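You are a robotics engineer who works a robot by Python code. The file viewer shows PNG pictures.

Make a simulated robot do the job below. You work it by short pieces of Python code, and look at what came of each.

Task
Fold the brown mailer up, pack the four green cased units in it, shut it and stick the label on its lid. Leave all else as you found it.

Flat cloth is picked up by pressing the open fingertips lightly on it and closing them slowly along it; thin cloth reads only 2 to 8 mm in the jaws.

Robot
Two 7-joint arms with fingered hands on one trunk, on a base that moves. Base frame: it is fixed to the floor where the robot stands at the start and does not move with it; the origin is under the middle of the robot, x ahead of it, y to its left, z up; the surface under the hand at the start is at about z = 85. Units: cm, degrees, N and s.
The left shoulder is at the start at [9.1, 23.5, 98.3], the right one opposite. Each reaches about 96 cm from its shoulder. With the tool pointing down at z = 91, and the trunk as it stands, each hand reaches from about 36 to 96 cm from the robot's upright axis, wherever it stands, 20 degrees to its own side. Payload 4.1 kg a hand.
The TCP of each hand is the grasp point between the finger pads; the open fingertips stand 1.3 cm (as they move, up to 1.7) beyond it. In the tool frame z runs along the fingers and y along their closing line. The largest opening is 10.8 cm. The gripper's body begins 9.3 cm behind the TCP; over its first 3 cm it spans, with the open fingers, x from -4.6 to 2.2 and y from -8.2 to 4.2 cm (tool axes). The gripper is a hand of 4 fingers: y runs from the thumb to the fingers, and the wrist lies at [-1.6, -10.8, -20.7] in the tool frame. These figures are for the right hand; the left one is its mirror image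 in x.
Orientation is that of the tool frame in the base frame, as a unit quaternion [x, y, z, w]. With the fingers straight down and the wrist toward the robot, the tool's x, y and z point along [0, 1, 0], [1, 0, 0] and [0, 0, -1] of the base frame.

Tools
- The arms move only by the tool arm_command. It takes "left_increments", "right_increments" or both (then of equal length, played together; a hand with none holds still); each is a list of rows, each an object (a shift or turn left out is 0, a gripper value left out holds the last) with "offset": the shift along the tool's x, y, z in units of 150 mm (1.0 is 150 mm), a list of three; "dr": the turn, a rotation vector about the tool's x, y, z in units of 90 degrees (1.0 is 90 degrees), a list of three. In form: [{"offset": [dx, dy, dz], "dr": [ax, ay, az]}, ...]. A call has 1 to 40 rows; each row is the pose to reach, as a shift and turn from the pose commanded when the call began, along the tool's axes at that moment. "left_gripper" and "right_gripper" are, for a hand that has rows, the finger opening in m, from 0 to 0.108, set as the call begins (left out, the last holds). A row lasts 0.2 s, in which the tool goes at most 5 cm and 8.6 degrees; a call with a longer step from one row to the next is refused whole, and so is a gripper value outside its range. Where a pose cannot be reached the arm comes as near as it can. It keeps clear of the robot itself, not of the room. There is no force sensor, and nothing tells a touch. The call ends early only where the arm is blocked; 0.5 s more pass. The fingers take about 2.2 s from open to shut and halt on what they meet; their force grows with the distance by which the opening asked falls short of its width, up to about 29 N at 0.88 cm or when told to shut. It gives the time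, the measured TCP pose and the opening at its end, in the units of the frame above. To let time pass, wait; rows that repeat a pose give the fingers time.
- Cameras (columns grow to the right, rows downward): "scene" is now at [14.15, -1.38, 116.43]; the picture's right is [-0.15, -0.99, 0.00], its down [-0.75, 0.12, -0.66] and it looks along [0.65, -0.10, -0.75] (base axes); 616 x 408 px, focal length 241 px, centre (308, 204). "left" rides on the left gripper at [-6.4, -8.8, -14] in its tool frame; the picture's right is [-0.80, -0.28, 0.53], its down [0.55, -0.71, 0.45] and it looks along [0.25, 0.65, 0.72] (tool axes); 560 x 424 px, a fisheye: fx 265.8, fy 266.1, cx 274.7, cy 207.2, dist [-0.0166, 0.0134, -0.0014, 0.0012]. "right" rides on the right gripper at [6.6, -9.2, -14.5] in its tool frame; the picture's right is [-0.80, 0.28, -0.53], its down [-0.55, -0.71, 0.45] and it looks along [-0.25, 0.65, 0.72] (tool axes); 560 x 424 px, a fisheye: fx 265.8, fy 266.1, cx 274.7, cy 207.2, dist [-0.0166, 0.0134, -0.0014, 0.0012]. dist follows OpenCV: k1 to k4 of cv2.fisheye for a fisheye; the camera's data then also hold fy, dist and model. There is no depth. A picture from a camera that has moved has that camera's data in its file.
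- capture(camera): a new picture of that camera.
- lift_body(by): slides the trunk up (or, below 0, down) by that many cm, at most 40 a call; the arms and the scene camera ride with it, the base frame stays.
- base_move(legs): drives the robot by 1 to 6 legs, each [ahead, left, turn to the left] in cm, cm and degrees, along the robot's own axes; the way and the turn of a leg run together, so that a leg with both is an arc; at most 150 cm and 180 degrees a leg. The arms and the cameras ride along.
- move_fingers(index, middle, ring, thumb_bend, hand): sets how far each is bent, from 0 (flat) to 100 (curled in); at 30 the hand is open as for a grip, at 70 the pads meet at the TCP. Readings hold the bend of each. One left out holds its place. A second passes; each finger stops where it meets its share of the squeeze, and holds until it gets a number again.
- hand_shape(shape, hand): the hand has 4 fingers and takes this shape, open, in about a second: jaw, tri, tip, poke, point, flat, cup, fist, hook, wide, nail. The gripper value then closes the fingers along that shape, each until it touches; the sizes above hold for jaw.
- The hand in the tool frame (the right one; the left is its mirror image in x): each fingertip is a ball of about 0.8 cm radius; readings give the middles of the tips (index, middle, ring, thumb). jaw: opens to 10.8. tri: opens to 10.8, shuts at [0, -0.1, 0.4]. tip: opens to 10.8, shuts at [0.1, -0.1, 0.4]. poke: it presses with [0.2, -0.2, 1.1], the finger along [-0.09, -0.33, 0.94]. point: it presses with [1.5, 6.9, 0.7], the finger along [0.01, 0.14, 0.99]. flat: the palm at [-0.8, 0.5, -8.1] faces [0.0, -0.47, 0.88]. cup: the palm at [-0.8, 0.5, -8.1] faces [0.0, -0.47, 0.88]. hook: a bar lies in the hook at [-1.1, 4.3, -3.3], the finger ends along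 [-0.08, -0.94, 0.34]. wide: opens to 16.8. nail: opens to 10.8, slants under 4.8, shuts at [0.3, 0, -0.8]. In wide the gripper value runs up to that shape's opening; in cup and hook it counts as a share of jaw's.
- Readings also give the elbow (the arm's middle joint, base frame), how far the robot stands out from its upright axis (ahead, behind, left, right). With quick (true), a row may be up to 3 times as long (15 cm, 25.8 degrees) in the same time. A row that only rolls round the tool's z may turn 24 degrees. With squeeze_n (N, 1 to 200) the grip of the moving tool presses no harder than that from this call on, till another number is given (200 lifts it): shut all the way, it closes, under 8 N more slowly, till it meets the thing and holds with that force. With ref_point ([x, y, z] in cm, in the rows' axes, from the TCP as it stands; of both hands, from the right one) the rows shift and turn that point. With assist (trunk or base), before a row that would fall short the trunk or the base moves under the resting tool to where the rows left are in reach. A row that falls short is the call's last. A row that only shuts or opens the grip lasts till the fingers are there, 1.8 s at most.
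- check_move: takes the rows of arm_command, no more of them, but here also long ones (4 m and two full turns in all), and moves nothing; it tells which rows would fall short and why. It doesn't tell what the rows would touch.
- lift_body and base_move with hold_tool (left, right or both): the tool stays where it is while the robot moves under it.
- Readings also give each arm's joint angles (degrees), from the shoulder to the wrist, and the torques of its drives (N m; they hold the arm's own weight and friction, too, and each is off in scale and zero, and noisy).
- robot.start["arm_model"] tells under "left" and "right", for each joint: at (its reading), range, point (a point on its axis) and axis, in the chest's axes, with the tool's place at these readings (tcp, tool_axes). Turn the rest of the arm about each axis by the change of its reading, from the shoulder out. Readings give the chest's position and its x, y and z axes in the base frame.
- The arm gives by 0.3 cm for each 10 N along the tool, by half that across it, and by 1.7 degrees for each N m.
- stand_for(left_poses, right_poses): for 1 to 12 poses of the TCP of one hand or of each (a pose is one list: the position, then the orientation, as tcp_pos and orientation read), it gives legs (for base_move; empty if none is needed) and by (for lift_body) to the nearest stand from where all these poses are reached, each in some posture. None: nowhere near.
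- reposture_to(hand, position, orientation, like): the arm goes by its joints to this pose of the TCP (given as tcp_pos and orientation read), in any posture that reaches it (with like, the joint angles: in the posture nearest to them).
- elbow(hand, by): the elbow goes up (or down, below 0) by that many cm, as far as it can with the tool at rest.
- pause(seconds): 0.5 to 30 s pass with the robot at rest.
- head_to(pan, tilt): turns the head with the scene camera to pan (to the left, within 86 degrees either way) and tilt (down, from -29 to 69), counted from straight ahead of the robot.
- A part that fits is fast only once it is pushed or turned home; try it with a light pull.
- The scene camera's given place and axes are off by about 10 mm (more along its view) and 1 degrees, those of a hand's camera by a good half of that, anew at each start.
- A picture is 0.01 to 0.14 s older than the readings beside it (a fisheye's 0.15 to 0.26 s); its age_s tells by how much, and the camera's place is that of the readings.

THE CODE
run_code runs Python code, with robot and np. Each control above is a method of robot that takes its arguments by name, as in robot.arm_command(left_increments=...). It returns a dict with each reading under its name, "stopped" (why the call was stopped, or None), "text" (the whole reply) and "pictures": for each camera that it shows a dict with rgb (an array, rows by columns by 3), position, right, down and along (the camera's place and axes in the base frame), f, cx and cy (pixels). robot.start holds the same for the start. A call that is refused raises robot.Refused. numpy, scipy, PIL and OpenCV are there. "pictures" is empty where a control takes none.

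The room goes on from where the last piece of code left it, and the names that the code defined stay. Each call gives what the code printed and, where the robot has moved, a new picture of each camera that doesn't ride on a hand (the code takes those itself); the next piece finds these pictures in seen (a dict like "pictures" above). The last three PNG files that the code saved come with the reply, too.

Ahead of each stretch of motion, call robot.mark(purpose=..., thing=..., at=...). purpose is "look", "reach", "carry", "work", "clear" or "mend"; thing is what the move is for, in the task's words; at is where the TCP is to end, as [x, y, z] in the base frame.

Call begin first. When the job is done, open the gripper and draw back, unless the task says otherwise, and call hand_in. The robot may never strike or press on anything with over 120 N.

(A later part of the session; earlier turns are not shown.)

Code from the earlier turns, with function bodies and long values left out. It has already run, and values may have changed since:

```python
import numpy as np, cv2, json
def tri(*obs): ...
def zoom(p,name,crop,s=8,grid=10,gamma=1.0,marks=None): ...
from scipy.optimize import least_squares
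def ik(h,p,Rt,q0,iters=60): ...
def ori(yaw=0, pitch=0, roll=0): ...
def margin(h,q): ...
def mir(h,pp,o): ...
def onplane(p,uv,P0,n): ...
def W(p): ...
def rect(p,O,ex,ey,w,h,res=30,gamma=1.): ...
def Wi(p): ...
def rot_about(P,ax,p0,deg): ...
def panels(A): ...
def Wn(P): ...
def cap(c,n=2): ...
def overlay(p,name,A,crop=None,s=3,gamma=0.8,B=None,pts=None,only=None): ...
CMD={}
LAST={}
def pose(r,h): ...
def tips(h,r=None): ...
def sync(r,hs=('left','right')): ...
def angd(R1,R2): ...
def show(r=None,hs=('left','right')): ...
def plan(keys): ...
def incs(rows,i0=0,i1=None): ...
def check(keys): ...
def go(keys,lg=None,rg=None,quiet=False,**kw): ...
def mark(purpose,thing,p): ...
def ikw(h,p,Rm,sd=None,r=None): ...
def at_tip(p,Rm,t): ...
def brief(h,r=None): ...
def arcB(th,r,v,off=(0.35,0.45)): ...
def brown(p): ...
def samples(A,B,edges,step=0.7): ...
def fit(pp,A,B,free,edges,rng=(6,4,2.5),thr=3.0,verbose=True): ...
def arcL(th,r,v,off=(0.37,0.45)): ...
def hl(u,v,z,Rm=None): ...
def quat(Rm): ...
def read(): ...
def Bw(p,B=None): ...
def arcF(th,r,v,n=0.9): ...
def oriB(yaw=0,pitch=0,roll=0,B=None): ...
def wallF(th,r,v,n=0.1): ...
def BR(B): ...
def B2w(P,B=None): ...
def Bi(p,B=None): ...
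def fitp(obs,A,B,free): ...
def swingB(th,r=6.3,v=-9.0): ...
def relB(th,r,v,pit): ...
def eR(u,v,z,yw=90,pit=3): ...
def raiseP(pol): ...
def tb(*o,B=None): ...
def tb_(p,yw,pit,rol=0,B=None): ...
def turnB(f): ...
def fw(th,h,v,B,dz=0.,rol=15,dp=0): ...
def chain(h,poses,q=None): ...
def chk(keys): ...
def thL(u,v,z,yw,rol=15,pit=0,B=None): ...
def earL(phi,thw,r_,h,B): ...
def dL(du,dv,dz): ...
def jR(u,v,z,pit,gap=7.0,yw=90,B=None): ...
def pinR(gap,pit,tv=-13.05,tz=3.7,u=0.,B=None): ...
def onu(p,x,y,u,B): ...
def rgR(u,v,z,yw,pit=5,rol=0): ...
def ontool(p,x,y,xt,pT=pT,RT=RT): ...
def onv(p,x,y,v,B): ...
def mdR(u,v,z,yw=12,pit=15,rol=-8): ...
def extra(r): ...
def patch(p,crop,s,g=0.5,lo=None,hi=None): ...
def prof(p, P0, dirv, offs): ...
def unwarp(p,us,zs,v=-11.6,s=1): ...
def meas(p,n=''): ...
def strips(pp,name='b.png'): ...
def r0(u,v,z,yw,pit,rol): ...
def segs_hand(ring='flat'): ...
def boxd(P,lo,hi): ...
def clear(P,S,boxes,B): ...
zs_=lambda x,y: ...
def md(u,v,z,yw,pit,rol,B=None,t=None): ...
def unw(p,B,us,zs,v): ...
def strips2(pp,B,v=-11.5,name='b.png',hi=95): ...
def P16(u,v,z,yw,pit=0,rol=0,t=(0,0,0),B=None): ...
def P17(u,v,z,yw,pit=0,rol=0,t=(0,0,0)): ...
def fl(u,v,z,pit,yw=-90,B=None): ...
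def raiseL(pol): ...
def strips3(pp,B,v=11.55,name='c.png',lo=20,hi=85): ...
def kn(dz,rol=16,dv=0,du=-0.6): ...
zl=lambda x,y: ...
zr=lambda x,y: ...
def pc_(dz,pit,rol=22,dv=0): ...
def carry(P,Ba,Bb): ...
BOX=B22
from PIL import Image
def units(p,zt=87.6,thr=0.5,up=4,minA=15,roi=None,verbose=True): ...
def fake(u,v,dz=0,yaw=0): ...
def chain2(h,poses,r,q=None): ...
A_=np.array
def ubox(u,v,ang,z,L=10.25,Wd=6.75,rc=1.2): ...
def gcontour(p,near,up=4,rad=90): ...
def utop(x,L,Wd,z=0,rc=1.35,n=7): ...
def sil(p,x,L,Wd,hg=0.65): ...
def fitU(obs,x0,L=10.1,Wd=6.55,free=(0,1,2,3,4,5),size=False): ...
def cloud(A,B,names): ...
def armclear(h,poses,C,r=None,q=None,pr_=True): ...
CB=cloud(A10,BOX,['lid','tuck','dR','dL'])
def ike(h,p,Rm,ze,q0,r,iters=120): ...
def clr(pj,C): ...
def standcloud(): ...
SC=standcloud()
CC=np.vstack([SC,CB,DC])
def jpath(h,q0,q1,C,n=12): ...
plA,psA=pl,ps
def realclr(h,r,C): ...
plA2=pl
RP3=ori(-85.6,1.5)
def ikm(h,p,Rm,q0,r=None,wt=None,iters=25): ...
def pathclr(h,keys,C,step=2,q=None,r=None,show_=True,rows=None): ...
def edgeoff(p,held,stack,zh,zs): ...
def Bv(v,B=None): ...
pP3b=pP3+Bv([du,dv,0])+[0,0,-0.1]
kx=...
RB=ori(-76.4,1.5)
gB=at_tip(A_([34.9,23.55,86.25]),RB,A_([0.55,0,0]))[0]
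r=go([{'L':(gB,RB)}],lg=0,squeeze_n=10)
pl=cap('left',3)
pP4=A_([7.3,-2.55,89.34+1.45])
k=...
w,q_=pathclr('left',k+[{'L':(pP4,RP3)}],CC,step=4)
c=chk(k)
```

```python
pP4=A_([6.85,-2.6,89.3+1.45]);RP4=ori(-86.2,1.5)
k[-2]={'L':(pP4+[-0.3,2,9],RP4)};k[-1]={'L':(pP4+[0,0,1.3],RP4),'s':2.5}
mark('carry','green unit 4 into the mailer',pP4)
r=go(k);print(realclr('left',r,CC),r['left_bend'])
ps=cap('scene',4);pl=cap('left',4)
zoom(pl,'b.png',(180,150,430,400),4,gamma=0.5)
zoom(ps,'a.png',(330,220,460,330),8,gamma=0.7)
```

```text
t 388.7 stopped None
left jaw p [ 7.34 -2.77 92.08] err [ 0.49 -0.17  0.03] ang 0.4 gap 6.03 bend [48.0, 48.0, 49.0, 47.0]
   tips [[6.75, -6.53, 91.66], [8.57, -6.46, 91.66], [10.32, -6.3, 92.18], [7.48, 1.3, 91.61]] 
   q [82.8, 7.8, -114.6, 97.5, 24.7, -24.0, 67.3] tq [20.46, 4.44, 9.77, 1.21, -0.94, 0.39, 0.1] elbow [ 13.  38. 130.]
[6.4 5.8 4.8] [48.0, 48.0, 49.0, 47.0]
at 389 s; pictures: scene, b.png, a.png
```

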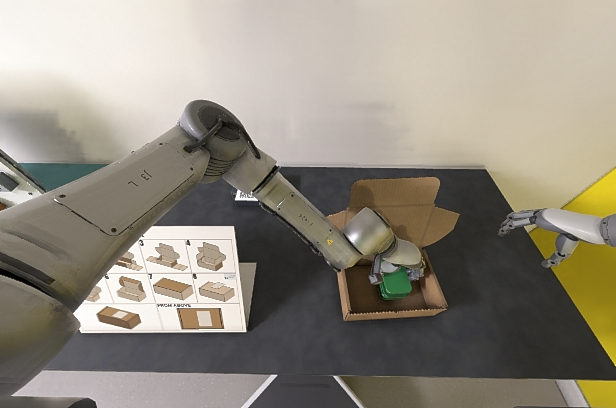

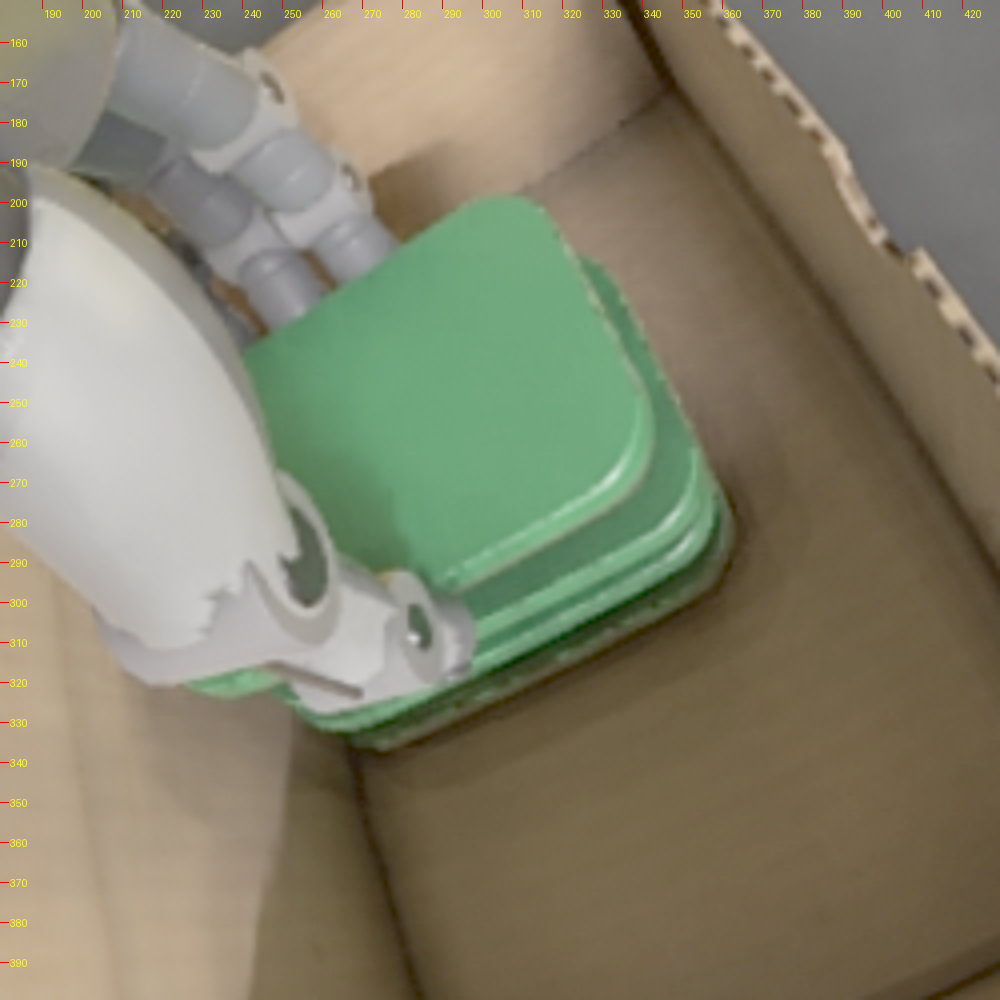

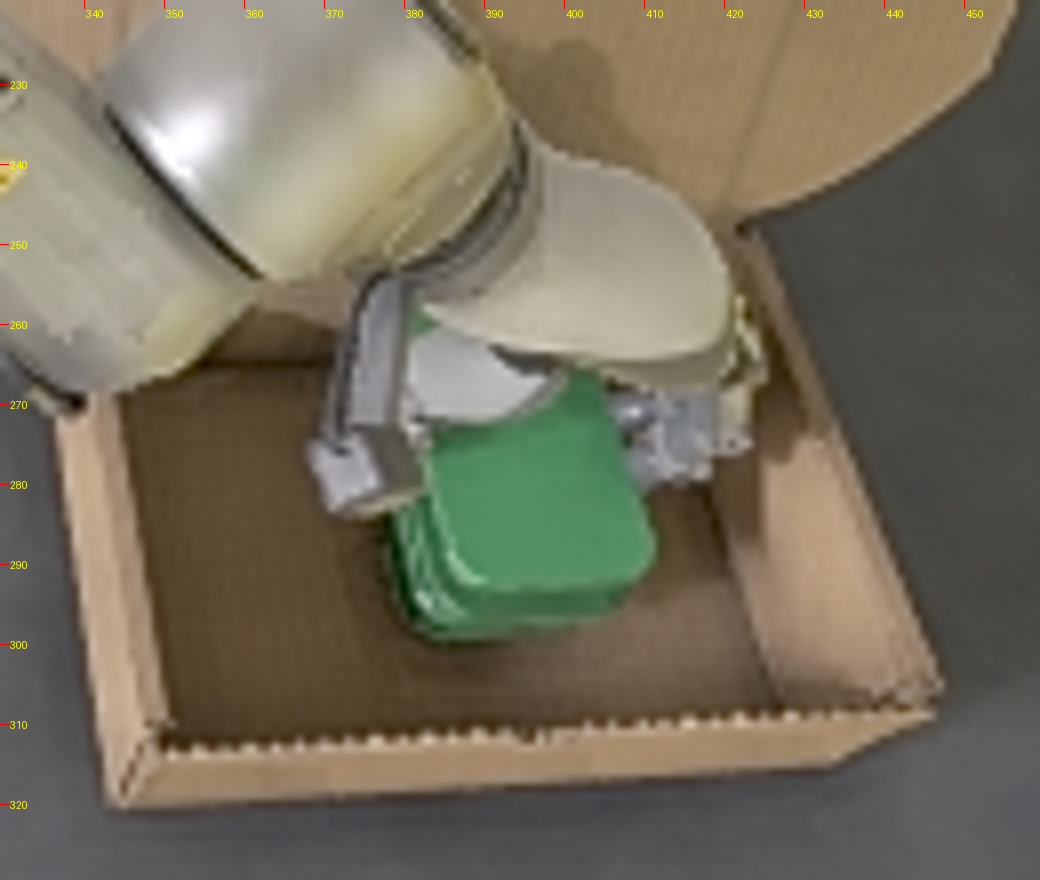

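```python
pP4b=pP4+[0,0.3,-0.05]
r=go([{'L':(pP4b,RP4),'n':3}])
zoom(plA,'a.png',(310,90,440,205),8,gamma=0.7)
zoom(plA2,'b.png',(270,25,425,155),7,gamma=0.7)
zoom(psA,'c.png',(225,165,285,215),16,gamma=0.7)
```

```text
t 389.8 stopped None
left jaw p [ 7.14 -2.47 90.86] err [ 0.29 -0.17  0.16] ang 0.3 gap 6.02 bend [48.0, 48.0, 49.0, 47.0]
   tips [[6.54, -6.22, 90.45], [8.25, -6.15, 90.51], [10.11, -6.0, 90.97], [7.31, 1.6, 90.38]] 
   q [80.8, 7.7, -114.8, 96.4, 23.5, -24.0, 66.6] tq [19.46, 4.22, 7.88, 1.25, -0.52, 0.14, 0.01] elbow [ 12.  38. 129.]
at 390 s; pictures: scene, a.png, b.png, c.png
```

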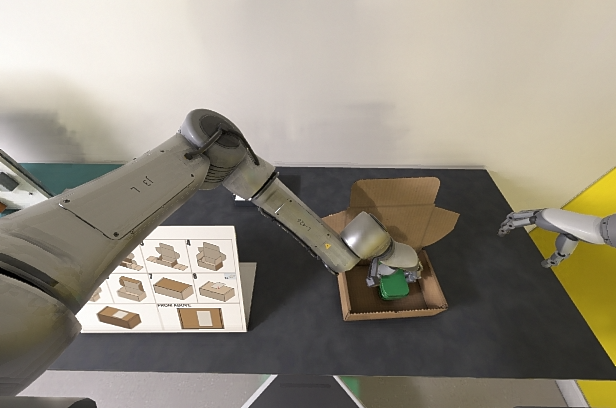

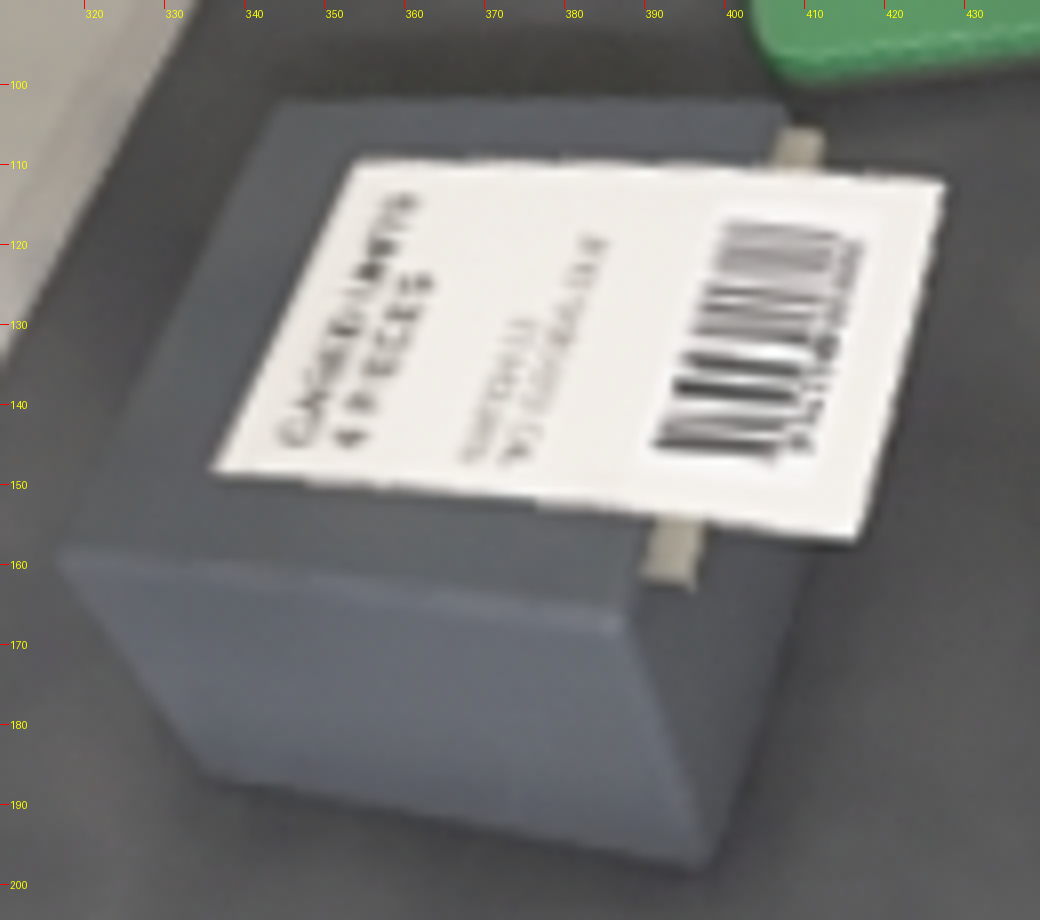

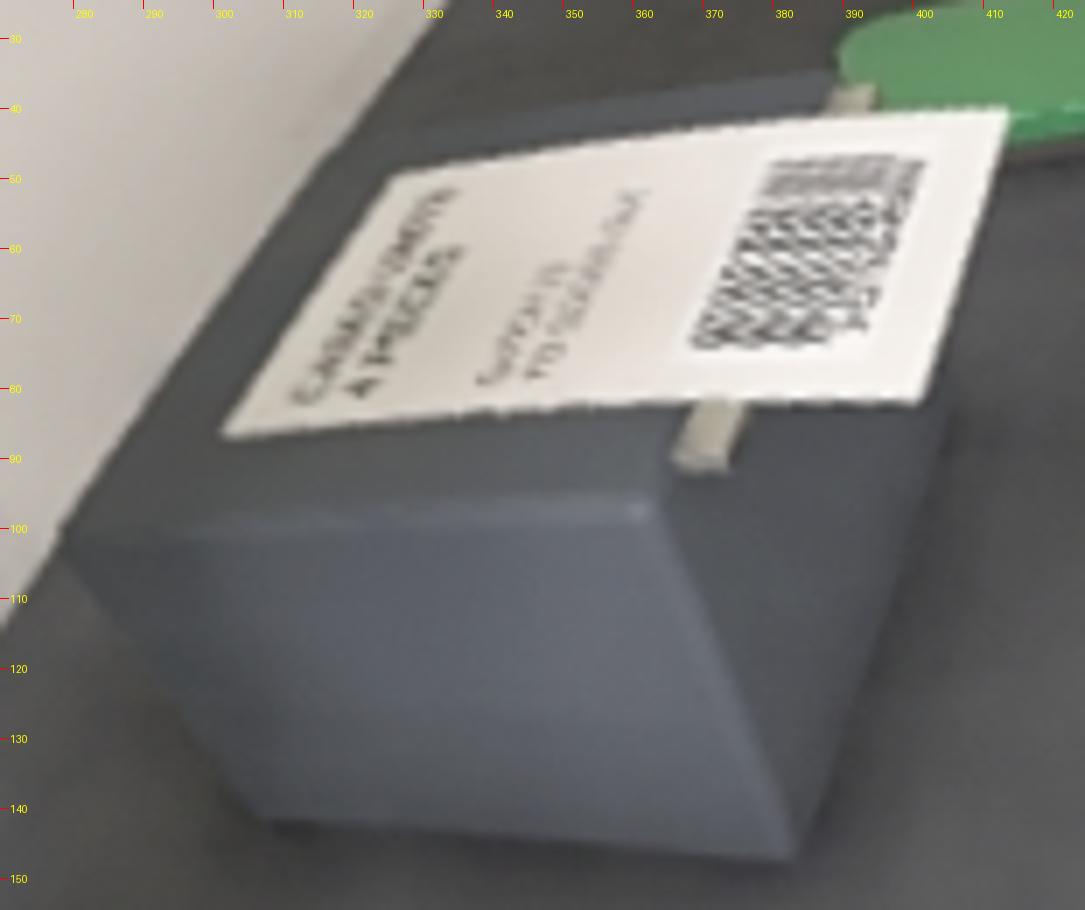

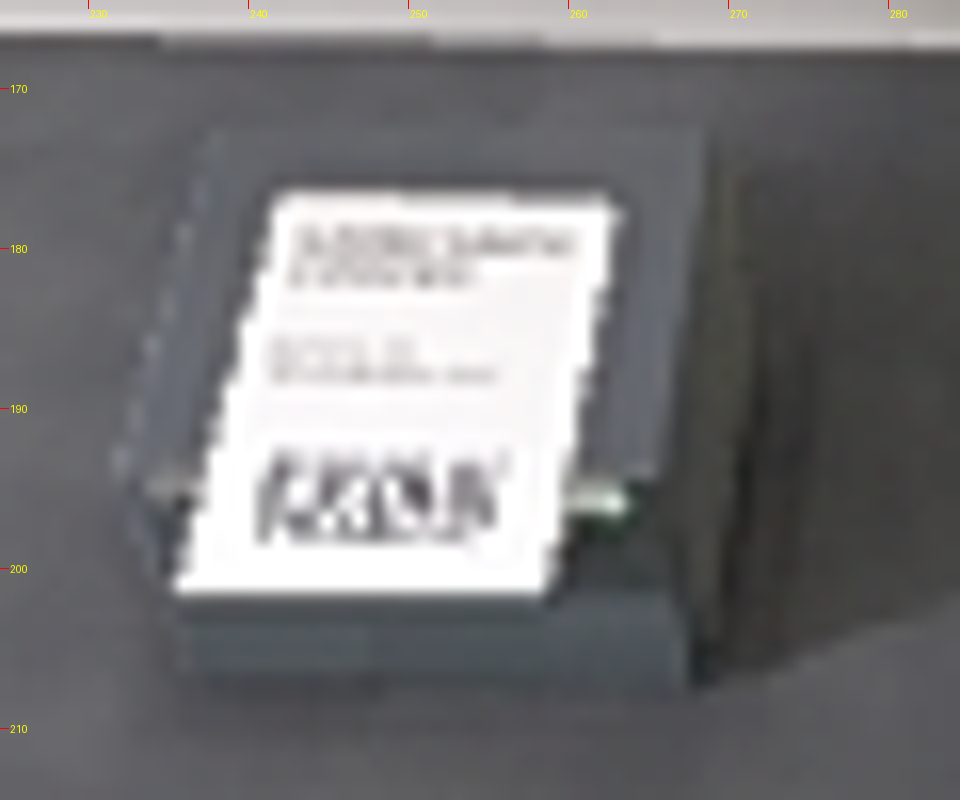

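```python
LB={}
for nm,a,b,c in [('nearR',(427.5,112.3),(413.5,39.7),(258.6,201.6)),('nearL',(416.5,157),(401,82.2),(235.3,201.4)),('farL',(335.8,148.5),(300.8,86.8),(242,176.4)),('farR',(353.8,109.4),(325.3,49.3),(263,177)),
                 ('peelL',(396,163),(373.3,92),(233.7,196)),('peelR',(412.7,105.6),(394.5,36.5),(263.4,196.5)),('boxNL',(387,168),(362,98.5),(232,194.3)),('footNL',(398,198.3),(383.3,147.5),(235.7,207)),('boxFL',(316.5,159),(278,102),(237.8,172.7))]:
    t_=tri((plA,*a),(plA2,*b),(psA,*c));t2=tri((plA,*a),(plA2,*b));LB[nm]=Wi(t_[0]);print(nm,LB[nm].round(2),t_[1],Wi(t2[0]).round(2))
Image.fromarray(psA['rgb'][285:340,170:245]).resize((1125,825),Image.BICUBIC).save('a.png')
```

```text
nearR [32.44 37.86 92.49] [0.23, 0.3, 0.17] [32.83 36.33 91.34]
nearL [32.39 45.66 92.51] [0.26, 0.32, 0.15] [32.92 44.27 91.07]
farL [44.02 45.53 92.55] [0.15, 0.39, 0.33] [44.99 44.45 91.37]
farR [43.97 37.83 92.6 ] [0.24, 0.35, 0.23] [45.03 36.25 91.41]
peelL [34.87 46.77 92.3 ] [0.25, 0.34, 0.21] [35.53 45.49 90.86]
peelR [34.88 36.56 92.38] [0.26, 0.28, 0.13] [35.41 35.03 91.29]
boxNL [35.8  47.57 92.17] [0.24, 0.31, 0.16] [36.53 46.39 90.79]
footNL [35.58 47.8  85.44] [0.18, 0.24, 0.11] [36.24 46.74 83.76]
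boxFL [46.39 47.57 92.3 ] [0.25, 0.37, 0.21] [47.85 46.35 90.89]
at 390 s; pictures: a.png
```

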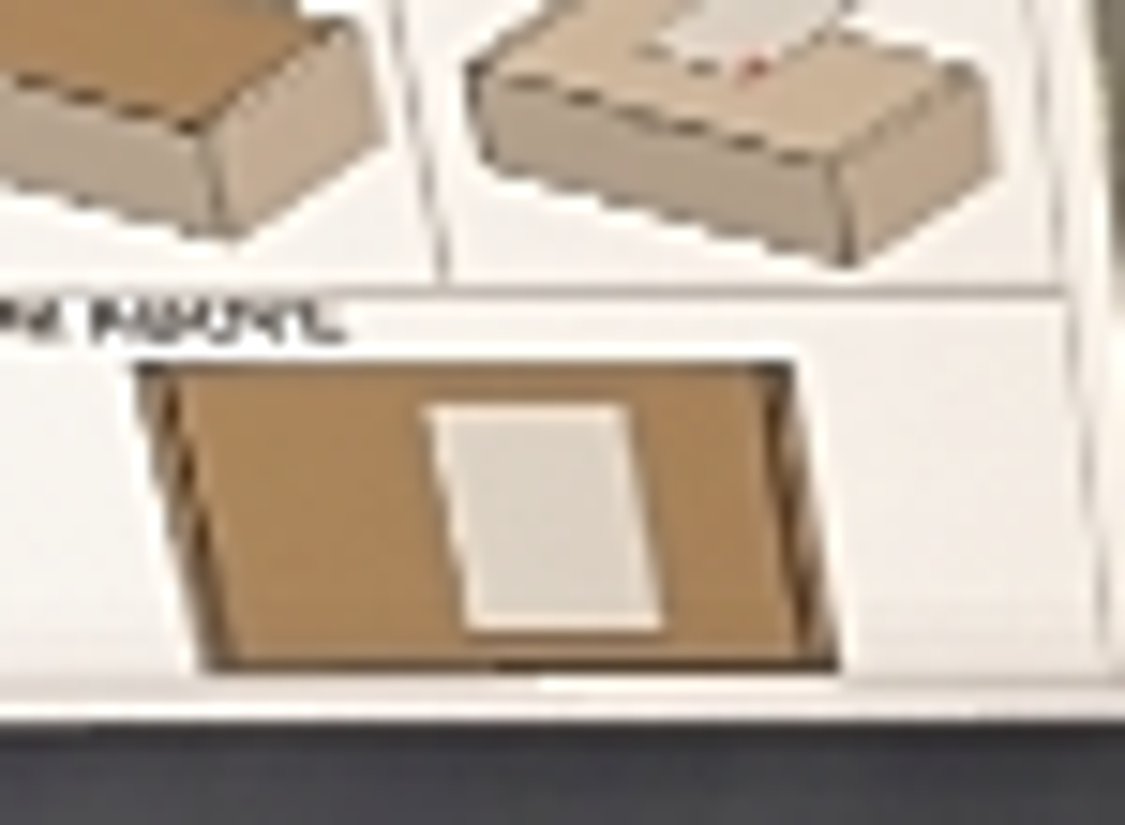

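```python
from scipy.optimize import fsolve,minimize
HB=A_([8.35,0,8.23])
def lidf(al):
    a=np.radians(al);return A_([-np.cos(a),0,np.sin(a)]),A_([-np.sin(a),0,-np.cos(a)])
def flapf(al,th,sg):
    es,n=lidf(al);t=np.radians(th);vh=A_([0,sg,0.])
    return HB+11.03*vh,es,vh*np.cos(t)+n*np.sin(t),vh*np.sin(t)-n*np.cos(t)
def fpos(al,th,s,d,sg,rr=0.87):
    o,es,ed,m=flapf(al,th,sg);return o+s*es+d*ed+rr*m
def simF(path,mu,G=150):
    x=A_([107.,0.]);anc=None;out=[];kp=4000.
    Pp=path[0];ft=np.zeros(2)
    for P in path:
        x0=x.copy();o,es,ed,m=flapf(*x0,1);cp0=Pp-0.87*m;mat=A_([(cp0-o)@es,(cp0-o)@ed]);ballpt=-0.87*m
        def F(x,ret=False):
            o,es,ed,m=flapf(*x,1);N=max(0,kp*(0.87-(P-o)@m))
            rel=(P+ballpt)-(o+mat[0]*es+mat[1]*ed);f=ft+kp*A_([rel@es,rel@ed]);nf=np.linalg.norm(f)
            if nf>mu*N: f=f*mu*N/(nf+1e-9)
            Fv=-N*m+f[0]*es+f[1]*ed;c=P-((P-o)@m)*m
            Tl=np.cross(c-HB,Fv)@A_([0,-1,0.])   # closing
            Tf=N*((c-o)@ed)
            if ret: return f,(c-o)@es,(c-o)@ed,Fv
            return [Tl+G/2*np.cos(np.radians(x[0]))+G/2*0.292-11*(107-x[0]),Tf-14.15*x[1]]
        s=least_squares(F,x0+[0,0.5]);x=s.x;f,s_,d_,Fv=F(x,True);ft=f;Pp=P;out.append([*x,s_,d_,Fv[0],s.cost])
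    return A_(out)
def fpath(ats,s,d0,sg,n=6):
    P=[]
    for (a0,t0),(a1,t1) in zip(ats[:-1],ats[1:]):
        for f in np.arange(n)/n:
            a,t=a0+f*(a1-a0),t0+f*(t1-t0);P.append(fpos(a,t,s,d0-0.87*np.radians(t),sg))
    a,t=ats[-1];P.append(fpos(a,t,s,d0-0.87*np.radians(t),sg));return P
for ats in ([(107,0),(97,10),(89,22),(85,35),(83,55),(82,80),(80,100)],[(107,0),(102,10),(98,22),(96,35),(94,55),(90,80),(85,100)]):
  for mu in (0.4,0.7,1.0):
    o=simF(fpath(ats,8.8,6.4,1,8),mu);print(mu);print(o[8::8].round(1).T)
```

```text
0.4
[[ 94.5  82.5  72.4  59.3  49.   45.7]
 [  6.5  12.8  16.5  15.2   7.    0. ]
 [  8.8   8.9   9.2   9.7  10.1  10.1]
 [  6.2   5.9   5.3   3.8   1.7   0. ]
 [-13.8 -28.8 -39.3 -46.2 -44.5 -41.5]
 [  0.    0.    0.    0.    0.    0. ]]
0.7
[[ 94.6  83.3  74.2  60.2  49.   45.7]
 [  6.6  13.9  19.4  17.5   7.3   0. ]
 [  8.8   8.9   9.1   9.7  10.1  10.1]
 [  6.2   5.9   5.3   3.8   1.7   0. ]
 [-13.6 -30.4 -42.7 -50.9 -46.1 -40.7]
 [  0.    0.    0.    0.    0.    0. ]]
1.0
[[  94.8   84.6   81.    80.5   80.    78.1]
 [   6.9   15.7   29.6   52.2   78.7   99.7]
 [   8.8    8.9    9.     9.     9.     9. ]
 [   6.2    5.9    5.6    5.3    4.9    4.6]
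 [ -13.5  -32.6  -58.9 -111.1 -119.2  -95.1]
 [   0.     0.     0.     0.     0.     0. ]]
0.4
[[ 98.1  88.9  80.6  68.8  56.8  50.7]
 [  4.5   9.   11.7  11.5   6.    0. ]
 [  8.8   8.9   9.2   9.7  10.1  10.1]
 [  6.3   5.9   5.2   3.8   1.7   0. ]
 [ -9.5 -20.3 -29.3 -38.4 -42.3 -41.7]
 [  0.    0.    0.    0.    0.    0. ]]
0.7
[[ 98.2  89.3  81.2  69.2  56.8  50.7]
 [  4.6   9.5  12.7  12.6   6.3   0. ]
 [  8.8   8.9   9.2   9.7  10.1  10.1]
 [  6.3   5.9   5.2   3.8   1.7   0. ]
 [ -9.2 -20.5 -30.4 -40.6 -43.6 -41.3]
 [  0.    0.    0.    0.    0.    0. ]]
1.0
[[ 98.3  89.7  82.1  69.9  75.   70.5]
 [  4.8  10.1  14.3  14.2  69.9 105.9]
 [  8.8   8.9   9.2   9.7   9.8   9.8]
 [  6.3   5.9   5.3   3.8   3.    2.5]
 [ -8.8 -20.7 -31.6 -43.4 -80.6 -53.2]
 [  0.    0.    0.    0.    0.    0. ]]
at 390 s; pictures: none, as the robot has not moved
```

```python
for s_,ats in [(8.0,[(107,0),(92,8),(80,17),(75,28),(73,40),(74,55),(77,75),(78,100),(60,100),(39,100)]),(7.4,[(107,0),(92,8),(81,17),(77,28),(75,40),(76,55),(78,75),(79,100),(60,100),(41,100)])]:
  for mu in (0.35,0.5,0.7,1.0):
    o=simF(fpath(ats,s_,6.4,1,8),mu);print(s_,mu);print(o[8::8].round(1).T[:4])
```

```text
8.0 0.35
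[[92.3 79.7 71.4 62.3 50.8 43.  41.  23.   2.1]
 [ 8.3 16.5 23.5 26.3 20.9 10.8  0.   0.1  0.1]
 [ 8.   8.   8.1  8.4  9.   9.3  9.4  9.4  9.4]
 [ 6.3  6.1  5.8  5.2  3.9  2.1  0.   0.   0. ]]
8.0 0.5
[[92.4 80.  73.8 71.7 72.9 76.1 77.2 59.2 49.2]
 [ 8.4 16.9 26.4 38.3 53.7 74.1 99.3 99.3 97.4]
 [ 8.   8.   8.   8.1  8.1  8.1  8.1  8.1  7. ]
 [ 6.3  6.1  5.9  5.7  5.5  5.1  4.8  4.8  6.2]]
8.0 0.7
[[92.5 80.4 75.  73.  74.  76.9 78.1 78.  56.9]
 [ 8.5 17.4 27.9 39.8 54.6 74.4 99.1 96.5 96.5]
 [ 8.   8.   8.   8.   8.   8.   8.   6.1  6.1]
 [ 6.3  6.2  6.   5.8  5.6  5.3  4.9  7.1  7.1]]
8.0 1.0
[[92.6 80.8 75.6 73.5 74.3 77.3 78.4 82.7 61.5]
 [ 8.7 17.9 28.5 40.3 54.9 74.6 99.1 96.1 96.1]
 [ 8.   8.   8.   8.   8.   8.   8.   5.5  5.5]
 [ 6.3  6.2  6.   5.8  5.6  5.3  4.9  7.6  7.6]]
7.4 0.35
[[92.7 81.1 73.9 65.  52.  42.  39.7 20.7  1.8]
 [ 8.8 17.  24.3 28.3 22.5 11.6  0.   0.1  0.1]
 [ 7.4  7.4  7.5  7.8  8.4  8.8  8.9  8.9  8.9]
 [ 6.3  6.1  5.9  5.2  3.9  2.1  0.   0.   0. ]]
7.4 0.5
[[92.8 81.5 76.5 74.4 75.5 77.6 78.7 59.7 48.3]
 [ 8.9 17.5 27.3 39.2 54.3 74.3 99.2 99.2 97.9]
 [ 7.4  7.4  7.4  7.4  7.4  7.4  7.4  7.4  6.7]
 [ 6.3  6.2  6.   5.8  5.5  5.2  4.9  4.9  5.8]]
7.4 0.7
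[[92.9 81.8 77.4 75.3 76.2 78.2 79.3 75.4 97.2]
 [ 9.  17.9 28.3 40.1 54.8 74.5 99.1 96.9 -0.1]
 [ 7.4  7.4  7.4  7.4  7.4  7.4  7.4  5.8  0. ]
 [ 6.3  6.2  6.   5.8  5.6  5.3  4.9  6.7 -0. ]]
7.4 1.0
[[93.  82.2 77.9 75.7 76.5 78.5 79.6 80.4 97.2]
 [ 9.2 18.3 28.8 40.5 55.1 74.6 99.  96.5 -0.1]
 [ 7.4  7.4  7.4  7.4  7.4  7.4  7.4  5.2  0. ]
 [ 6.3  6.2  6.   5.8  5.6  5.3  5.   7.2 -0. ]]
at 390 s; pictures: none, as the robot has not moved
```

```python
tIR=A_([0.9,2.3,0.4]);tIL=A_([-0.9,2.3,0.4])
def FP(al,th,sg,s=8.0,d=None,off=(0,0,0),B=None,pit=-12,rol=25):
    B=B or BOX;d=6.4-0.87*np.radians(th) if d is None else d
    p=fpos(al,th,s,d,sg)+A_(off)*[1,sg,1]
    return P16(*p,0,pit,-sg*rol,t=tIL if sg>0 else tIR,B=B)
ATS=[(107,0),(92,8),(80,17),(75,28),(73,40),(74,55),(77,75),(78,100),(60,100),(40,100)]
preL=FP(107,0,1,off=(2.2,4.5,1.5));preR=FP(107,0,-1,off=(2.2,4.5,1.5))
print(preL[0],preR[0])
kL=[{'L':(pP4b+[0,0,-0.05],RP4),'n':3},{'L':(pP4b+[0,0,3],RP4),'s':2},{'L':(pP4b+[-0.8,2,9.5],ori(-82))},{'L':(A_([5.5,14,107]),ori(-58,-3,-6))},{'L':(A_([11.5,24,109]),ori(-25,-8,-16))},{'L':preL}]
w,qL=pathclr('left',kL,CC,step=3);print(w,chk(kL))
print('flaps L');w,qL2=pathclr('left',None,SC,step=1,q=qL,rows=[FP(a,t,1) for a,t in ATS]);print(w)
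print('right');w,qR=pathclr('right',[{'R':preR}],CB,step=2);print(w,chk([{'R':preR}]))
w,qR2=pathclr('right',None,SC,step=1,q=qR,rows=[FP(a,t,-1) for a,t in ATS]);print(w)
```

```text
[ 15.61  23.21 103.14] [ 19.14 -22.48 103.14]
[ 7. -2. 91.] [  80.    8. -115.   96.   23.  -24.   66.] e0.0 elb [ 13.  38. 129.] fore,elb,wr,cam,hand [ 6.2  4.2  4.5 14.   3.4]
[ 7. -2. 92.] [  82.    8. -115.   98.   24.  -24.   67.] e0.0 elb [ 13.  38. 130.] fore,elb,wr,cam,hand [ 6.6  5.4  4.9 14.4  3.9]
[  6.  -0. 100.] [  92.   14. -111.  111.   29.  -32.   73.] e0.0 elb [ 14.  40. 137.] fore,elb,wr,cam,hand [10.7 11.9  8.5 18.1  5.5]
[  6.  10. 105.] [  90.   31. -109.  131.   27.  -45.   85.] e0.0 elb [ 14.  51. 140.] fore,elb,wr,cam,hand [14.3 14.1 12.8 21.4  4.9]
[  8.  18. 108.] [  87.   45. -107.  139.   29.  -50.   96.] e0.0 elb [ 11.  60. 141.] fore,elb,wr,cam,hand [14.4 15.4 11.5 19.3  1.6]
[ 12.  24. 109.] [  85.   56. -105.  141.   34.  -51.  106.] e0.0 elb [  8.  66. 141.] fore,elb,wr,cam,hand [13.9 16.4  9.  16.1  2.5]
[ 14.  24. 105.] [  75.   53. -101.  137.   27.  -58.  122.] e0.0 elb [  8.  66. 136.] fore,elb,wr,cam,hand [ 9.9 11.   5.4 14.1  3.6]
[ 16.  23. 103.] [ 70.  50. -99. 133.  24. -63. 133.] e0.0 elb [  7.  66. 132.] fore,elb,wr,cam,hand [ 7.4  7.6  3.4 13.3  4.7]
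[ 6.2  4.1  3.4 13.3  1. ] OK
flaps L
[ 14.  19. 102.] [ 69.  42. -99. 132.  23. -69. 137.] e0.0 elb [  9.  61. 129.] fore,elb,wr,cam,hand [ 6.6  5.1  6.1 16.8  9.3]
[ 11.  18. 102.] [  68.   41. -100.  136.   21.  -73.  139.] e0.0 elb [  9.  61. 128.] fore,elb,wr,cam,hand [ 7.6  4.9  7.2 17.7 10.2]
[  8.  18. 102.] [  67.   39. -101.  138.   18.  -77.  141.] e0.0 elb [  9.  60. 127.] fore,elb,wr,cam,hand [ 7.1  3.9  8.4 18.7  9.8]
[  7.  17. 101.] [  66.   37. -103.  139.   17.  -80.  143.] e0.0 elb [  9.  59. 126.] fore,elb,wr,cam,hand [ 6.3  3.1  9.6 19.6 10. ]
[  5.  17. 101.] [  65.   35. -103.  139.   16.  -82.  144.] e0.0 elb [ 10.  58. 125.] fore,elb,wr,cam,hand [ 5.6  2.4 10.7 20.6 10.6]
[  5.  15. 101.] [  65.   32. -103.  139.   16.  -84.  145.] e0.0 elb [ 10.  56. 124.] fore,elb,wr,cam,hand [ 5.1  1.9 11.9 21.9 11.7]
[  4.  14. 101.] [  65.   29. -103.  138.   17.  -86.  146.] e0.0 elb [ 10.  54. 124.] fore,elb,wr,cam,hand [ 4.9  1.7 13.5 23.5 13.4]
[  5.  11. 101.] [  66.   26. -101.  135.   19.  -86.  146.] e0.0 elb [ 11.  52. 124.] fore,elb,wr,cam,hand [ 4.6  1.4 15.2 25.4 15.6]
[ 3. 11. 99.] [  64.   24. -104.  134.   15.  -87.  147.] e0.0 elb [ 10.  51. 121.] fore,elb,wr,cam,hand [ 3.1 -0.1 15.5 25.7 15.7]
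[ 2. 11. 96.] [  61.   23. -108.  131.   11.  -86.  148.] e0.0 elb [  9.  51. 119.] fore,elb,wr,cam,hand [ 2.1 -1.3 15.2 25.5 15.9]
[ 2.1 -1.3  6.1 16.8  9.3]
right
[ 12. -30. 102.] [ 51. 105. -90. 120.  96. -13.  -5.] e0.0 elb [-21. -40. 146.] fore,elb,wr,cam,hand [25.9 43.5 20.2 20.8  7.1]
[ 16. -26. 103.] [ 55. 100. -88. 117.  97. -20.  13.] e0.0 elb [-18. -40. 144.] fore,elb,wr,cam,hand [22.8 40.2 17.  17.   5.4]
[ 19. -22. 103.] [ 58.  94. -87. 113. 101. -24.  27.] e0.0 elb [-15. -39. 142.] fore,elb,wr,cam,hand [20.1 37.  14.3 14.   6.3]
[20.1 37.  14.3 14.   5.4] OK
[ 17. -18. 102.] [ 55.  94. -90. 121.  77. -20.  50.] e0.0 elb [-15. -39. 142.] fore,elb,wr,cam,hand [61.7 70.5 58.5 52.8 54.6]
[ 14. -18. 102.] [ 53.  98. -91. 126.  72. -18.  53.] e0.0 elb [-17. -40. 143.] fore,elb,wr,cam,hand [62.  71.7 58.7 53.1 53.9]
[ 11. -18. 102.] [ 50. 101. -91. 129.  65. -16.  57.] e0.0 elb [-19. -40. 144.] fore,elb,wr,cam,hand [62.  72.6 58.7 53.2 53.4]
[  9. -18. 101.] [ 46. 102. -90. 130.  57. -14.  64.] e0.0 elb [-20. -40. 144.] fore,elb,wr,cam,hand [61.8 73.  58.4 53.  52.8]
[  8. -17. 101.] [ 42. 102. -89. 131.  48. -13.  70.] e0.0 elb [-21. -40. 144.] fore,elb,wr,cam,hand [61.3 73.2 57.9 52.5 52.1]
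[  7. -16. 101.] [ 38. 102. -87. 132.  40. -13.  78.] e0.0 elb [-21. -40. 143.] fore,elb,wr,cam,hand [60.4 73.1 56.9 51.6 51. ]
[  7. -15. 101.] [ 35. 102. -84. 134.  33. -15.  84.] e0.0 elb [-21. -40. 143.] fore,elb,wr,cam,hand [58.8 72.8 55.3 50.  49.2]
[  6. -13. 101.] [ 33. 100. -82. 136.  29. -18.  89.] e0.0 elb [-20. -40. 142.] fore,elb,wr,cam,hand [56.7 71.9 53.2 47.9 47. ]
[  5. -13.  99.] [ 25.  98. -80. 134.  18. -16.  95.] e0.0 elb [-21. -41. 140.] fore,elb,wr,cam,hand [56.8 72.2 53.4 48.1 47.1]
[  4. -13.  96.] [ 19.  95. -77. 130.  10. -16. 100.] e0.0 elb [-21. -41. 138.] fore,elb,wr,cam,hand [56.8 72.  53.4 48.1 47.3]
[56.7 70.5 53.2 47.9 47. ]
at 390 s; pictures: scene
```

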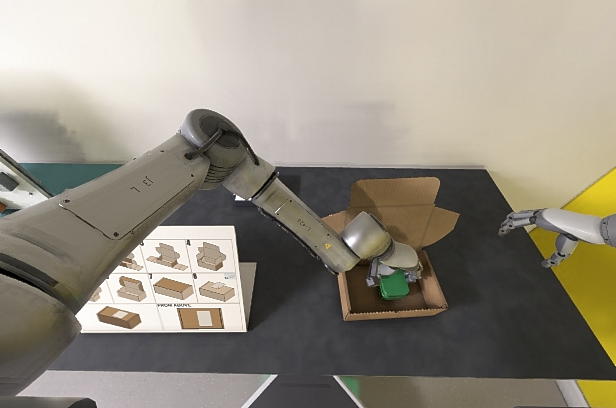

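```python
def FPL(al,th,yw,pit,rol,s=8.0,off=(0,0,0),B=None):
    p=fpos(al,th,s,6.4-0.87*np.radians(th),1)+A_(off)
    return P16(*p,yw,pit,rol,t=tIL,B=B or BOX)
def tpos(al,ph,t,rr=0.87):
    es,n=lidf(al);f=np.radians(ph);et=es*np.cos(f)+n*np.sin(f);m=es*np.sin(f)-n*np.cos(f)
    return HB+14.85*es+t*et+rr*m
tTh=A_([0.45,-4.2,0.28])
TS=[(46,0,-5),(38,10,0),(34,25,6),(33,50,14),(35,75,20),(36,103,22),(24,103,30)]
for yw,pit,rol in [(-25,0,-25),(-40,5,-22)]:
    pre=FPL(107,0,yw,pit,rol,off=(2.2,4.5,1.5))
    kL=[{'L':(pP4b+[0,0,3],RP4),'s':2},{'L':(pP4b+[-0.8,2,9.5],ori(-84))},{'L':(A_([5.5,14,107.5]),ori(-68,0,-6))},{'L':(A_([11.5,24,110]),ori((yw-50)/2,pit,-15))},{'L':pre}]
    w,qL=pathclr('left',kL,CC,show_=False);print(yw,'approach',w,qL.round())
    for up in (0,8):
        pj=ikm('left',*pre,qL)[2];q1=ike('left',*pre,pj[3][2]+up,qL,LAST['r'])[0]
        print(' up',up);w,q2=pathclr('left',None,SC,step=9,q=q1,rows=[FPL(a,t,yw,pit,rol) for a,t in ATS]);print('  F',w)
        Tr=[P16(*(tpos(a,f,6.8-1.6*f/103)+[0,2,0]),yw,p_,0,t=tTh,B=BOX) for a,f,p_ in TS]
        CMD0=CMD['left'];CMD['left']=FPL(40,100,yw,pit,rol)
        rows=plan([{'L':FPL(40,100,yw,pit,rol,off=(0,3,3))},{'L':FPL(40,100,yw,pit,rol,off=(-2,3,15))}]+[{'L':P} for P in Tr])['left'];CMD['left']=CMD0
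        w,q3=pathclr('left',None,SC,step=6,q=q2,rows=rows);print('  T',w)
```

```text
-25 approach [4.5 5.4 0.7 8.5 2.1] [ 65.  56. -99. 129.  13. -42. 110.]
 up 0
[ 14.  19. 101.] [ 63.  48. -98. 128.  10. -49. 112.] e0.0 elb [  6.  66. 128.] fore,elb,wr,cam,hand [ 3.7  3.3  2.2 12.2  6.2]
[ 2. 12. 95.] [  53.   31. -105.  128.   -4.  -68.  118.] e0.0 elb [  5.  58. 117.] fore,elb,wr,cam,hand [ 2.4 -1.2 11.2 22.  14.3]
  F [ 2.4 -1.2  2.2 12.2  6.2]
[ 2. 14. 97.] [  53.   34. -105.  132.   -4.  -69.  118.] e0.0 elb [  5.  59. 118.] fore,elb,wr,cam,hand [ 3.  -0.5 10.5 21.2 13.3]
[  1.  12. 110.] [ 70.  28. -95. 143.  20. -89. 121.] e4.2 elb [ 12.  53. 127.] fore,elb,wr,cam,hand [ 8.7  5.5 17.7 29.2 19.4]
[ -1.  -1. 105.] [  84.   -4. -100.  122.   32. -102.  126.] e0.0 elb [ 10.  30. 130.] fore,elb,wr,cam,hand [16.6 11.3 33.4 43.2 34. ]
[ 2. -1. 97.] [  80.  -12. -124.  110.    9. -109.  140.] e0.0 elb [  7.  27. 125.] fore,elb,wr,cam,hand [14.2  9.1 29.4 39.1 30.5]
  T [ 3.  -0.5  9.9 20.6 12.4]
 up 8
[ 14.  19. 101.] [  81.   46. -119.  125.   -2.  -42.  138.] e0.0 elb [ 10.  62. 137.] fore,elb,wr,cam,hand [ 4.1  9.3  2.2 12.2  6.2]
[ 2. 12. 95.] [  71.   27. -122.  128.   -7.  -66.  142.] e0.0 elb [ 12.  52. 126.] fore,elb,wr,cam,hand [ 3.  -0.1 11.2 22.  14.3]
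  F [ 3.  -0.1  2.2 12.2  6.2]
[ 2. 14. 97.] [  72.   30. -122.  131.   -8.  -66.  142.] e0.0 elb [ 12.  54. 127.] fore,elb,wr,cam,hand [ 4.3  1.2 10.5 21.2 13.3]
[  1.  12. 110.] [  98.   27. -117.  143.   15.  -72.  149.] e3.8 elb [ 14.  47. 144.] fore,elb,wr,cam,hand [18.1 17.4 18.1 29.2 19.4]
[ -1.  -1. 105.] [ 114.   -7. -110.  124.   44.  -79.  151.] e0.0 elb [  7.  23. 146.] fore,elb,wr,cam,hand [29.1 25.9 33.4 43.2 34. ]
[ 2. -1. 97.] [ 103.  -22. -130.  114.   28. -101.  165.] e0.4 elb [  4.  18. 136.] fore,elb,wr,cam,hand [23.3 20.1 29.3 39.1 30.5]
  T [ 4.3  1.2  9.9 20.6 12.4]
-40 approach [4.2 5.4 1.2 5.9 1.9] [  66.   58. -100.  125.   13.  -29.   95.]
 up 0
[ 15.  20. 101.] [ 64.  50. -99. 125.  11. -36.  97.] e0.0 elb [  6.  67. 129.] fore,elb,wr,cam,hand [2.6 3.7 1.1 9.5 6.1]
[ 3. 13. 95.] [  51.   35. -103.  127.   -5.  -55.  102.] e0.0 elb [  4.  60. 117.] fore,elb,wr,cam,hand [ 2.2 -1.   8.7 19.5 12.6]
  F [ 2.2 -1.   1.1  9.5  5.2]
[ 3. 14. 96.] [  52.   37. -103.  130.   -5.  -55.  102.] e0.0 elb [  4.  62. 118.] fore,elb,wr,cam,hand [ 2.9 -0.3  8.2 18.8 11.4]
[  1.  12. 110.] [  76.   34. -101.  143.   15.  -72.  112.] e3.1 elb [ 12.  55. 132.] fore,elb,wr,cam,hand [11.7  8.5 16.3 27.2 18.3]
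[ -1.  -2. 105.] [  90.   -1. -104.  124.   28.  -87.  120.] e0.0 elb [ 11.  31. 134.] fore,elb,wr,cam,hand [17.6 14.1 32.1 41.5 33.1]
[ 1. -1. 97.] [  82.   -7. -127.  113.   -4.  -97.  135.] e0.0 elb [  9.  29. 127.] fore,elb,wr,cam,hand [11.2  7.5 26.5 36.  28.6]
  T [ 2.9 -0.3  7.7 18.2 10.3]
 up 8
[ 15.  20. 101.] [  84.   46. -123.  119.  -17.  -28.  139.] e0.0 elb [ 10.  62. 138.] fore,elb,wr,cam,hand [ 2.6 10.8  1.1  9.5  6.1]
[ 3. 13. 95.] [  76.   28. -127.  124.  -17.  -53.  139.] e0.0 elb [ 13.  52. 129.] fore,elb,wr,cam,hand [ 3.3  2.   8.7 19.5 12.6]
  F [2.6 2.  1.1 9.5 5.2]
[ 3. 14. 96.] [  78.   31. -127.  127.  -17.  -53.  139.] e0.0 elb [ 12.  54. 131.] fore,elb,wr,cam,hand [ 4.5  3.4  8.2 18.8 11.4]
[  1.  12. 110.] [ 103.   29. -124.  143.    3.  -59.  144.] e0.7 elb [ 13.  47. 148.] fore,elb,wr,cam,hand [18.5 19.9 17.1 27.2 18.3]
[ -1.  -2. 105.] [ 121.   -7. -117.  124.   33.  -66.  150.] e0.0 elb [  5.  22. 150.] fore,elb,wr,cam,hand [30.3 27.9 32.1 41.5 33.1]
[ 1. -1. 97.] [ 109.  -22. -136.  115.   15.  -92.  166.] e0.0 elb [  3.  17. 138.] fore,elb,wr,cam,hand [23.4 20.4 26.5 36.  28.6]
  T [ 4.5  3.4  7.7 18.2 10.3]
at 390 s; pictures: none, as the robot has not moved
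```

```python
def simrows(h,start,keys):
    C0_=CMD[h];CMD[h]=start;rows=plan([{h[0].upper():k} if not isinstance(k,dict) else k for k in keys])[h];CMD[h]=C0_;return rows
def simbase(h,P,q,st1,C,dz=0):
    for f in np.linspace(0,1,8)[1:]:
        fr=fake(-33.3+f*(st1[0]+33.3),21.5+f*(st1[1]-21.5),dz*f);q,e,pj=ikm(h,*P,q,fr);c=clr(pj,C)
        if f in (1.,) or c.min()<2: print('   base %.2f'%f,q.round(),'e%.1f'%e,pj[3].round(),c)
    return q,fr
tIb=A_([0.9,2.3,0.4])
BK=P16(9.15,1,5.2,80,12,12,t=tIb,B=BOX)
for st1 in [(-43,1),(-46,-2)]:
  for yw,pit,rol in [(-12,-6,-25)]:
    print('=====',st1,yw)
    pre=FPL(107,0,yw,pit,rol,off=(2.0,2.5,3.0))
    kL=[{'L':(pP4b+[0,0,3],RP4),'s':2},{'L':(pP4b+[-0.8,2,9.5],ori(-84))},{'L':(A_([5.0,13,107.5]),ori(-62,-2,-6))},{'L':(A_([10,22,110.5]),ori((yw-42)/2,pit,-16))},{'L':pre}]
    w,qL=pathclr('left',kL,CC,show_=False);print('approach',w,qL.round())
    q1,fr=simbase('left',pre,qL,st1,CC)
    w,q2=pathclr('left',None,SC,step=9,q=q1,r=fr,rows=[FPL(a,t,yw,pit,rol) for a,t in ATS]);print('  F',w)
    Tr=[P16(*(tpos(a,f,6.8-1.6*f/103)+[0,2,0]),-22,p_,0,t=tTh,B=BOX) for a,f,p_ in TS]
    rows=simrows('left',FPL(40,100,yw,pit,rol),[FPL(40,100,yw,pit,rol,off=(0,3,3)),FPL(40,100,yw,pit,rol,off=(-2,3,15))]+Tr)
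    w,q3=pathclr('left',None,SC,step=6,q=q2,r=fr,rows=rows);print('  T',w)
    print(' right')
    w,qR=pathclr('right',[{'R':preR}],CB,show_=False)
    qR,fr=simbase('right',preR,qR,st1,CB)
    w,qR2=pathclr('right',None,SC,step=9,q=qR,r=fr,rows=[FP(a,t,-1) for a,t in ATS]+simrows('right',FP(40,100,-1),[FP(40,100,-1,off=(2,4,3)),P16(12,-10,9,55,5,12,t=tIb,B=BOX),BK]))
```

```text
===== (-43, 1) -12
approach [ 6.6  5.4  4.3 13.7  1.8] [  71.   51. -100.  133.   20.  -57.  124.]
   base 1.00 [  75.   73. -107.  119.   33.  -23.  101.] e0.0 [-11.  55. 140.] [ 7.9 18.5  4.3]
[ 14.  19. 101.] [  68.   70. -103.  120.   25.  -27.  106.] e0.0 elb [-11.  55. 137.] fore,elb,wr,cam,hand [ 6.7 15.6  4.4 14.9  7.6]
[ 2. 12. 95.] [  51.   62. -100.  130.    2.  -46.  119.] e0.0 elb [-12.  54. 127.] fore,elb,wr,cam,hand [13.2 13.4 13.5 24.2 16.4]
  F [ 6.7 13.4  4.4 14.9  7.6]
[ 2. 13. 97.] [  52.   65. -100.  132.    3.  -45.  118.] e0.0 elb [-12.  55. 129.] fore,elb,wr,cam,hand [13.8 14.8 12.8 23.4 14.8]
[  1.  11. 110.] [  83.   68. -112.  143.   20.  -55.  121.] e6.0 elb [ -8.  52. 143.] fore,elb,wr,cam,hand [21.  21.4 18.3 31.5 19.8]
[ -1.  -1. 102.] [  86.   26. -126.  138.    5.  -94.  136.] e0.0 elb [  4.  29. 135.] fore,elb,wr,cam,hand [19.4 16.  33.  42.7 33.5]
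[ 2. -1. 97.] [  77.   20. -136.  125.  -14. -103.  140.] e0.0 elb [  3.  27. 128.] fore,elb,wr,cam,hand [15.4 11.4 30.  39.7 30.9]
  T [13.8 11.4 12.2 22.6 13.3]
 right
   base 1.00 [ 63.  71. -85. 112.  64. -34.  73.] e0.0 [-11. -54. 136.] [20.1 37.8 14.3]
[ 17. -18. 102.] [ 59.  68. -84. 117.  52. -38.  84.] e0.0 elb [-11. -53. 133.] fore,elb,wr,cam,hand [61.7 77.4 58.5 52.8 54.6]
[  4. -13.  96.] [ 42.  64. -83. 130.  22. -48. 102.] e0.0 elb [-15. -54. 125.] fore,elb,wr,cam,hand [56.8 76.5 53.4 48.1 47.3]
[ 17. -13.  95.] [  80.   54. -120.  102.   57.    2.   43.] e0.0 elb [ -2. -44. 138.] fore,elb,wr,cam,hand [58.6 70.6 54.5 52.6 45.5]
[16. -1. 90.] [  85.   28. -140.   80.   47.   35.   44.] e0.0 elb [  4. -29. 135.] fore,elb,wr,cam,hand [49.7 57.  45.2 46.9 33.6]
===== (-46, -2) -12
approach [ 6.6  5.4  4.3 13.7  1.8] [  71.   51. -100.  133.   20.  -57.  124.]
   base 1.00 [  80.   73. -112.  113.   41.  -16.   95.] e0.0 [-13.  52. 142.] [ 7.9 20.6  4.3]
[ 14.  19. 101.] [  71.   71. -105.  114.   32.  -21.  100.] e0.0 elb [-13.  52. 138.] fore,elb,wr,cam,hand [ 6.7 17.8  4.4 14.9  7.6]
[ 2. 12. 95.] [ 52.  65. -98. 126.   6. -39. 115.] e0.0 elb [-16.  52. 128.] fore,elb,wr,cam,hand [14.3 16.4 13.5 24.2 16.4]
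  F [ 6.7 16.4  4.4 14.9  7.6]
[ 2. 13. 97.] [ 53.  69. -98. 128.   7. -38. 114.] e0.0 elb [-16.  53. 130.] fore,elb,wr,cam,hand [14.6 17.8 12.8 23.4 14.8]
[  1.  11. 110.] [  78.   73. -104.  143.   26.  -50.  111.] e2.2 elb [-14.  52. 142.] fore,elb,wr,cam,hand [23.1 23.8 20.3 31.5 19.8]
[ -1.  -1. 102.] [  76.   36. -118.  137.   -0.  -89.  122.] e0.0 elb [ -1.  34. 131.] fore,elb,wr,cam,hand [17.9 14.2 33.  42.7 33.5]
[ 2. -1. 97.] [  68.   32. -126.  123.  -24.  -92.  127.] e0.0 elb [ -3.  34. 125.] fore,elb,wr,cam,hand [14.6 10.3 30.  39.7 30.9]
  T [14.6 10.3 12.2 22.6 13.3]
 right
   base 1.00 [ 65.  65. -85. 107.  65. -36.  73.] e0.0 [-11. -54. 135.] [20.1 37.7 14.3]
[ 17. -18. 102.] [ 62.  62. -84. 111.  54. -39.  84.] e0.0 elb [-11. -53. 132.] fore,elb,wr,cam,hand [61.7 77.5 58.5 52.8 54.6]
[  4. -13.  96.] [ 46.  59. -84. 126.  25. -50. 102.] e0.0 elb [-15. -54. 124.] fore,elb,wr,cam,hand [56.8 76.6 53.4 48.1 47.3]
[ 17. -13.  95.] [  84.   47. -125.   97.   63.    6.   43.] e0.0 elb [ -3. -43. 139.] fore,elb,wr,cam,hand [58.6 69.7 54.5 52.6 45.5]
[16. -1. 90.] [  86.   21. -144.   70.   50.   41.   49.] e0.0 elb [  1. -28. 134.] fore,elb,wr,cam,hand [49.7 55.9 45.2 46.9 33.6]
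at 390 s; pictures: none, as the robot has not moved
```

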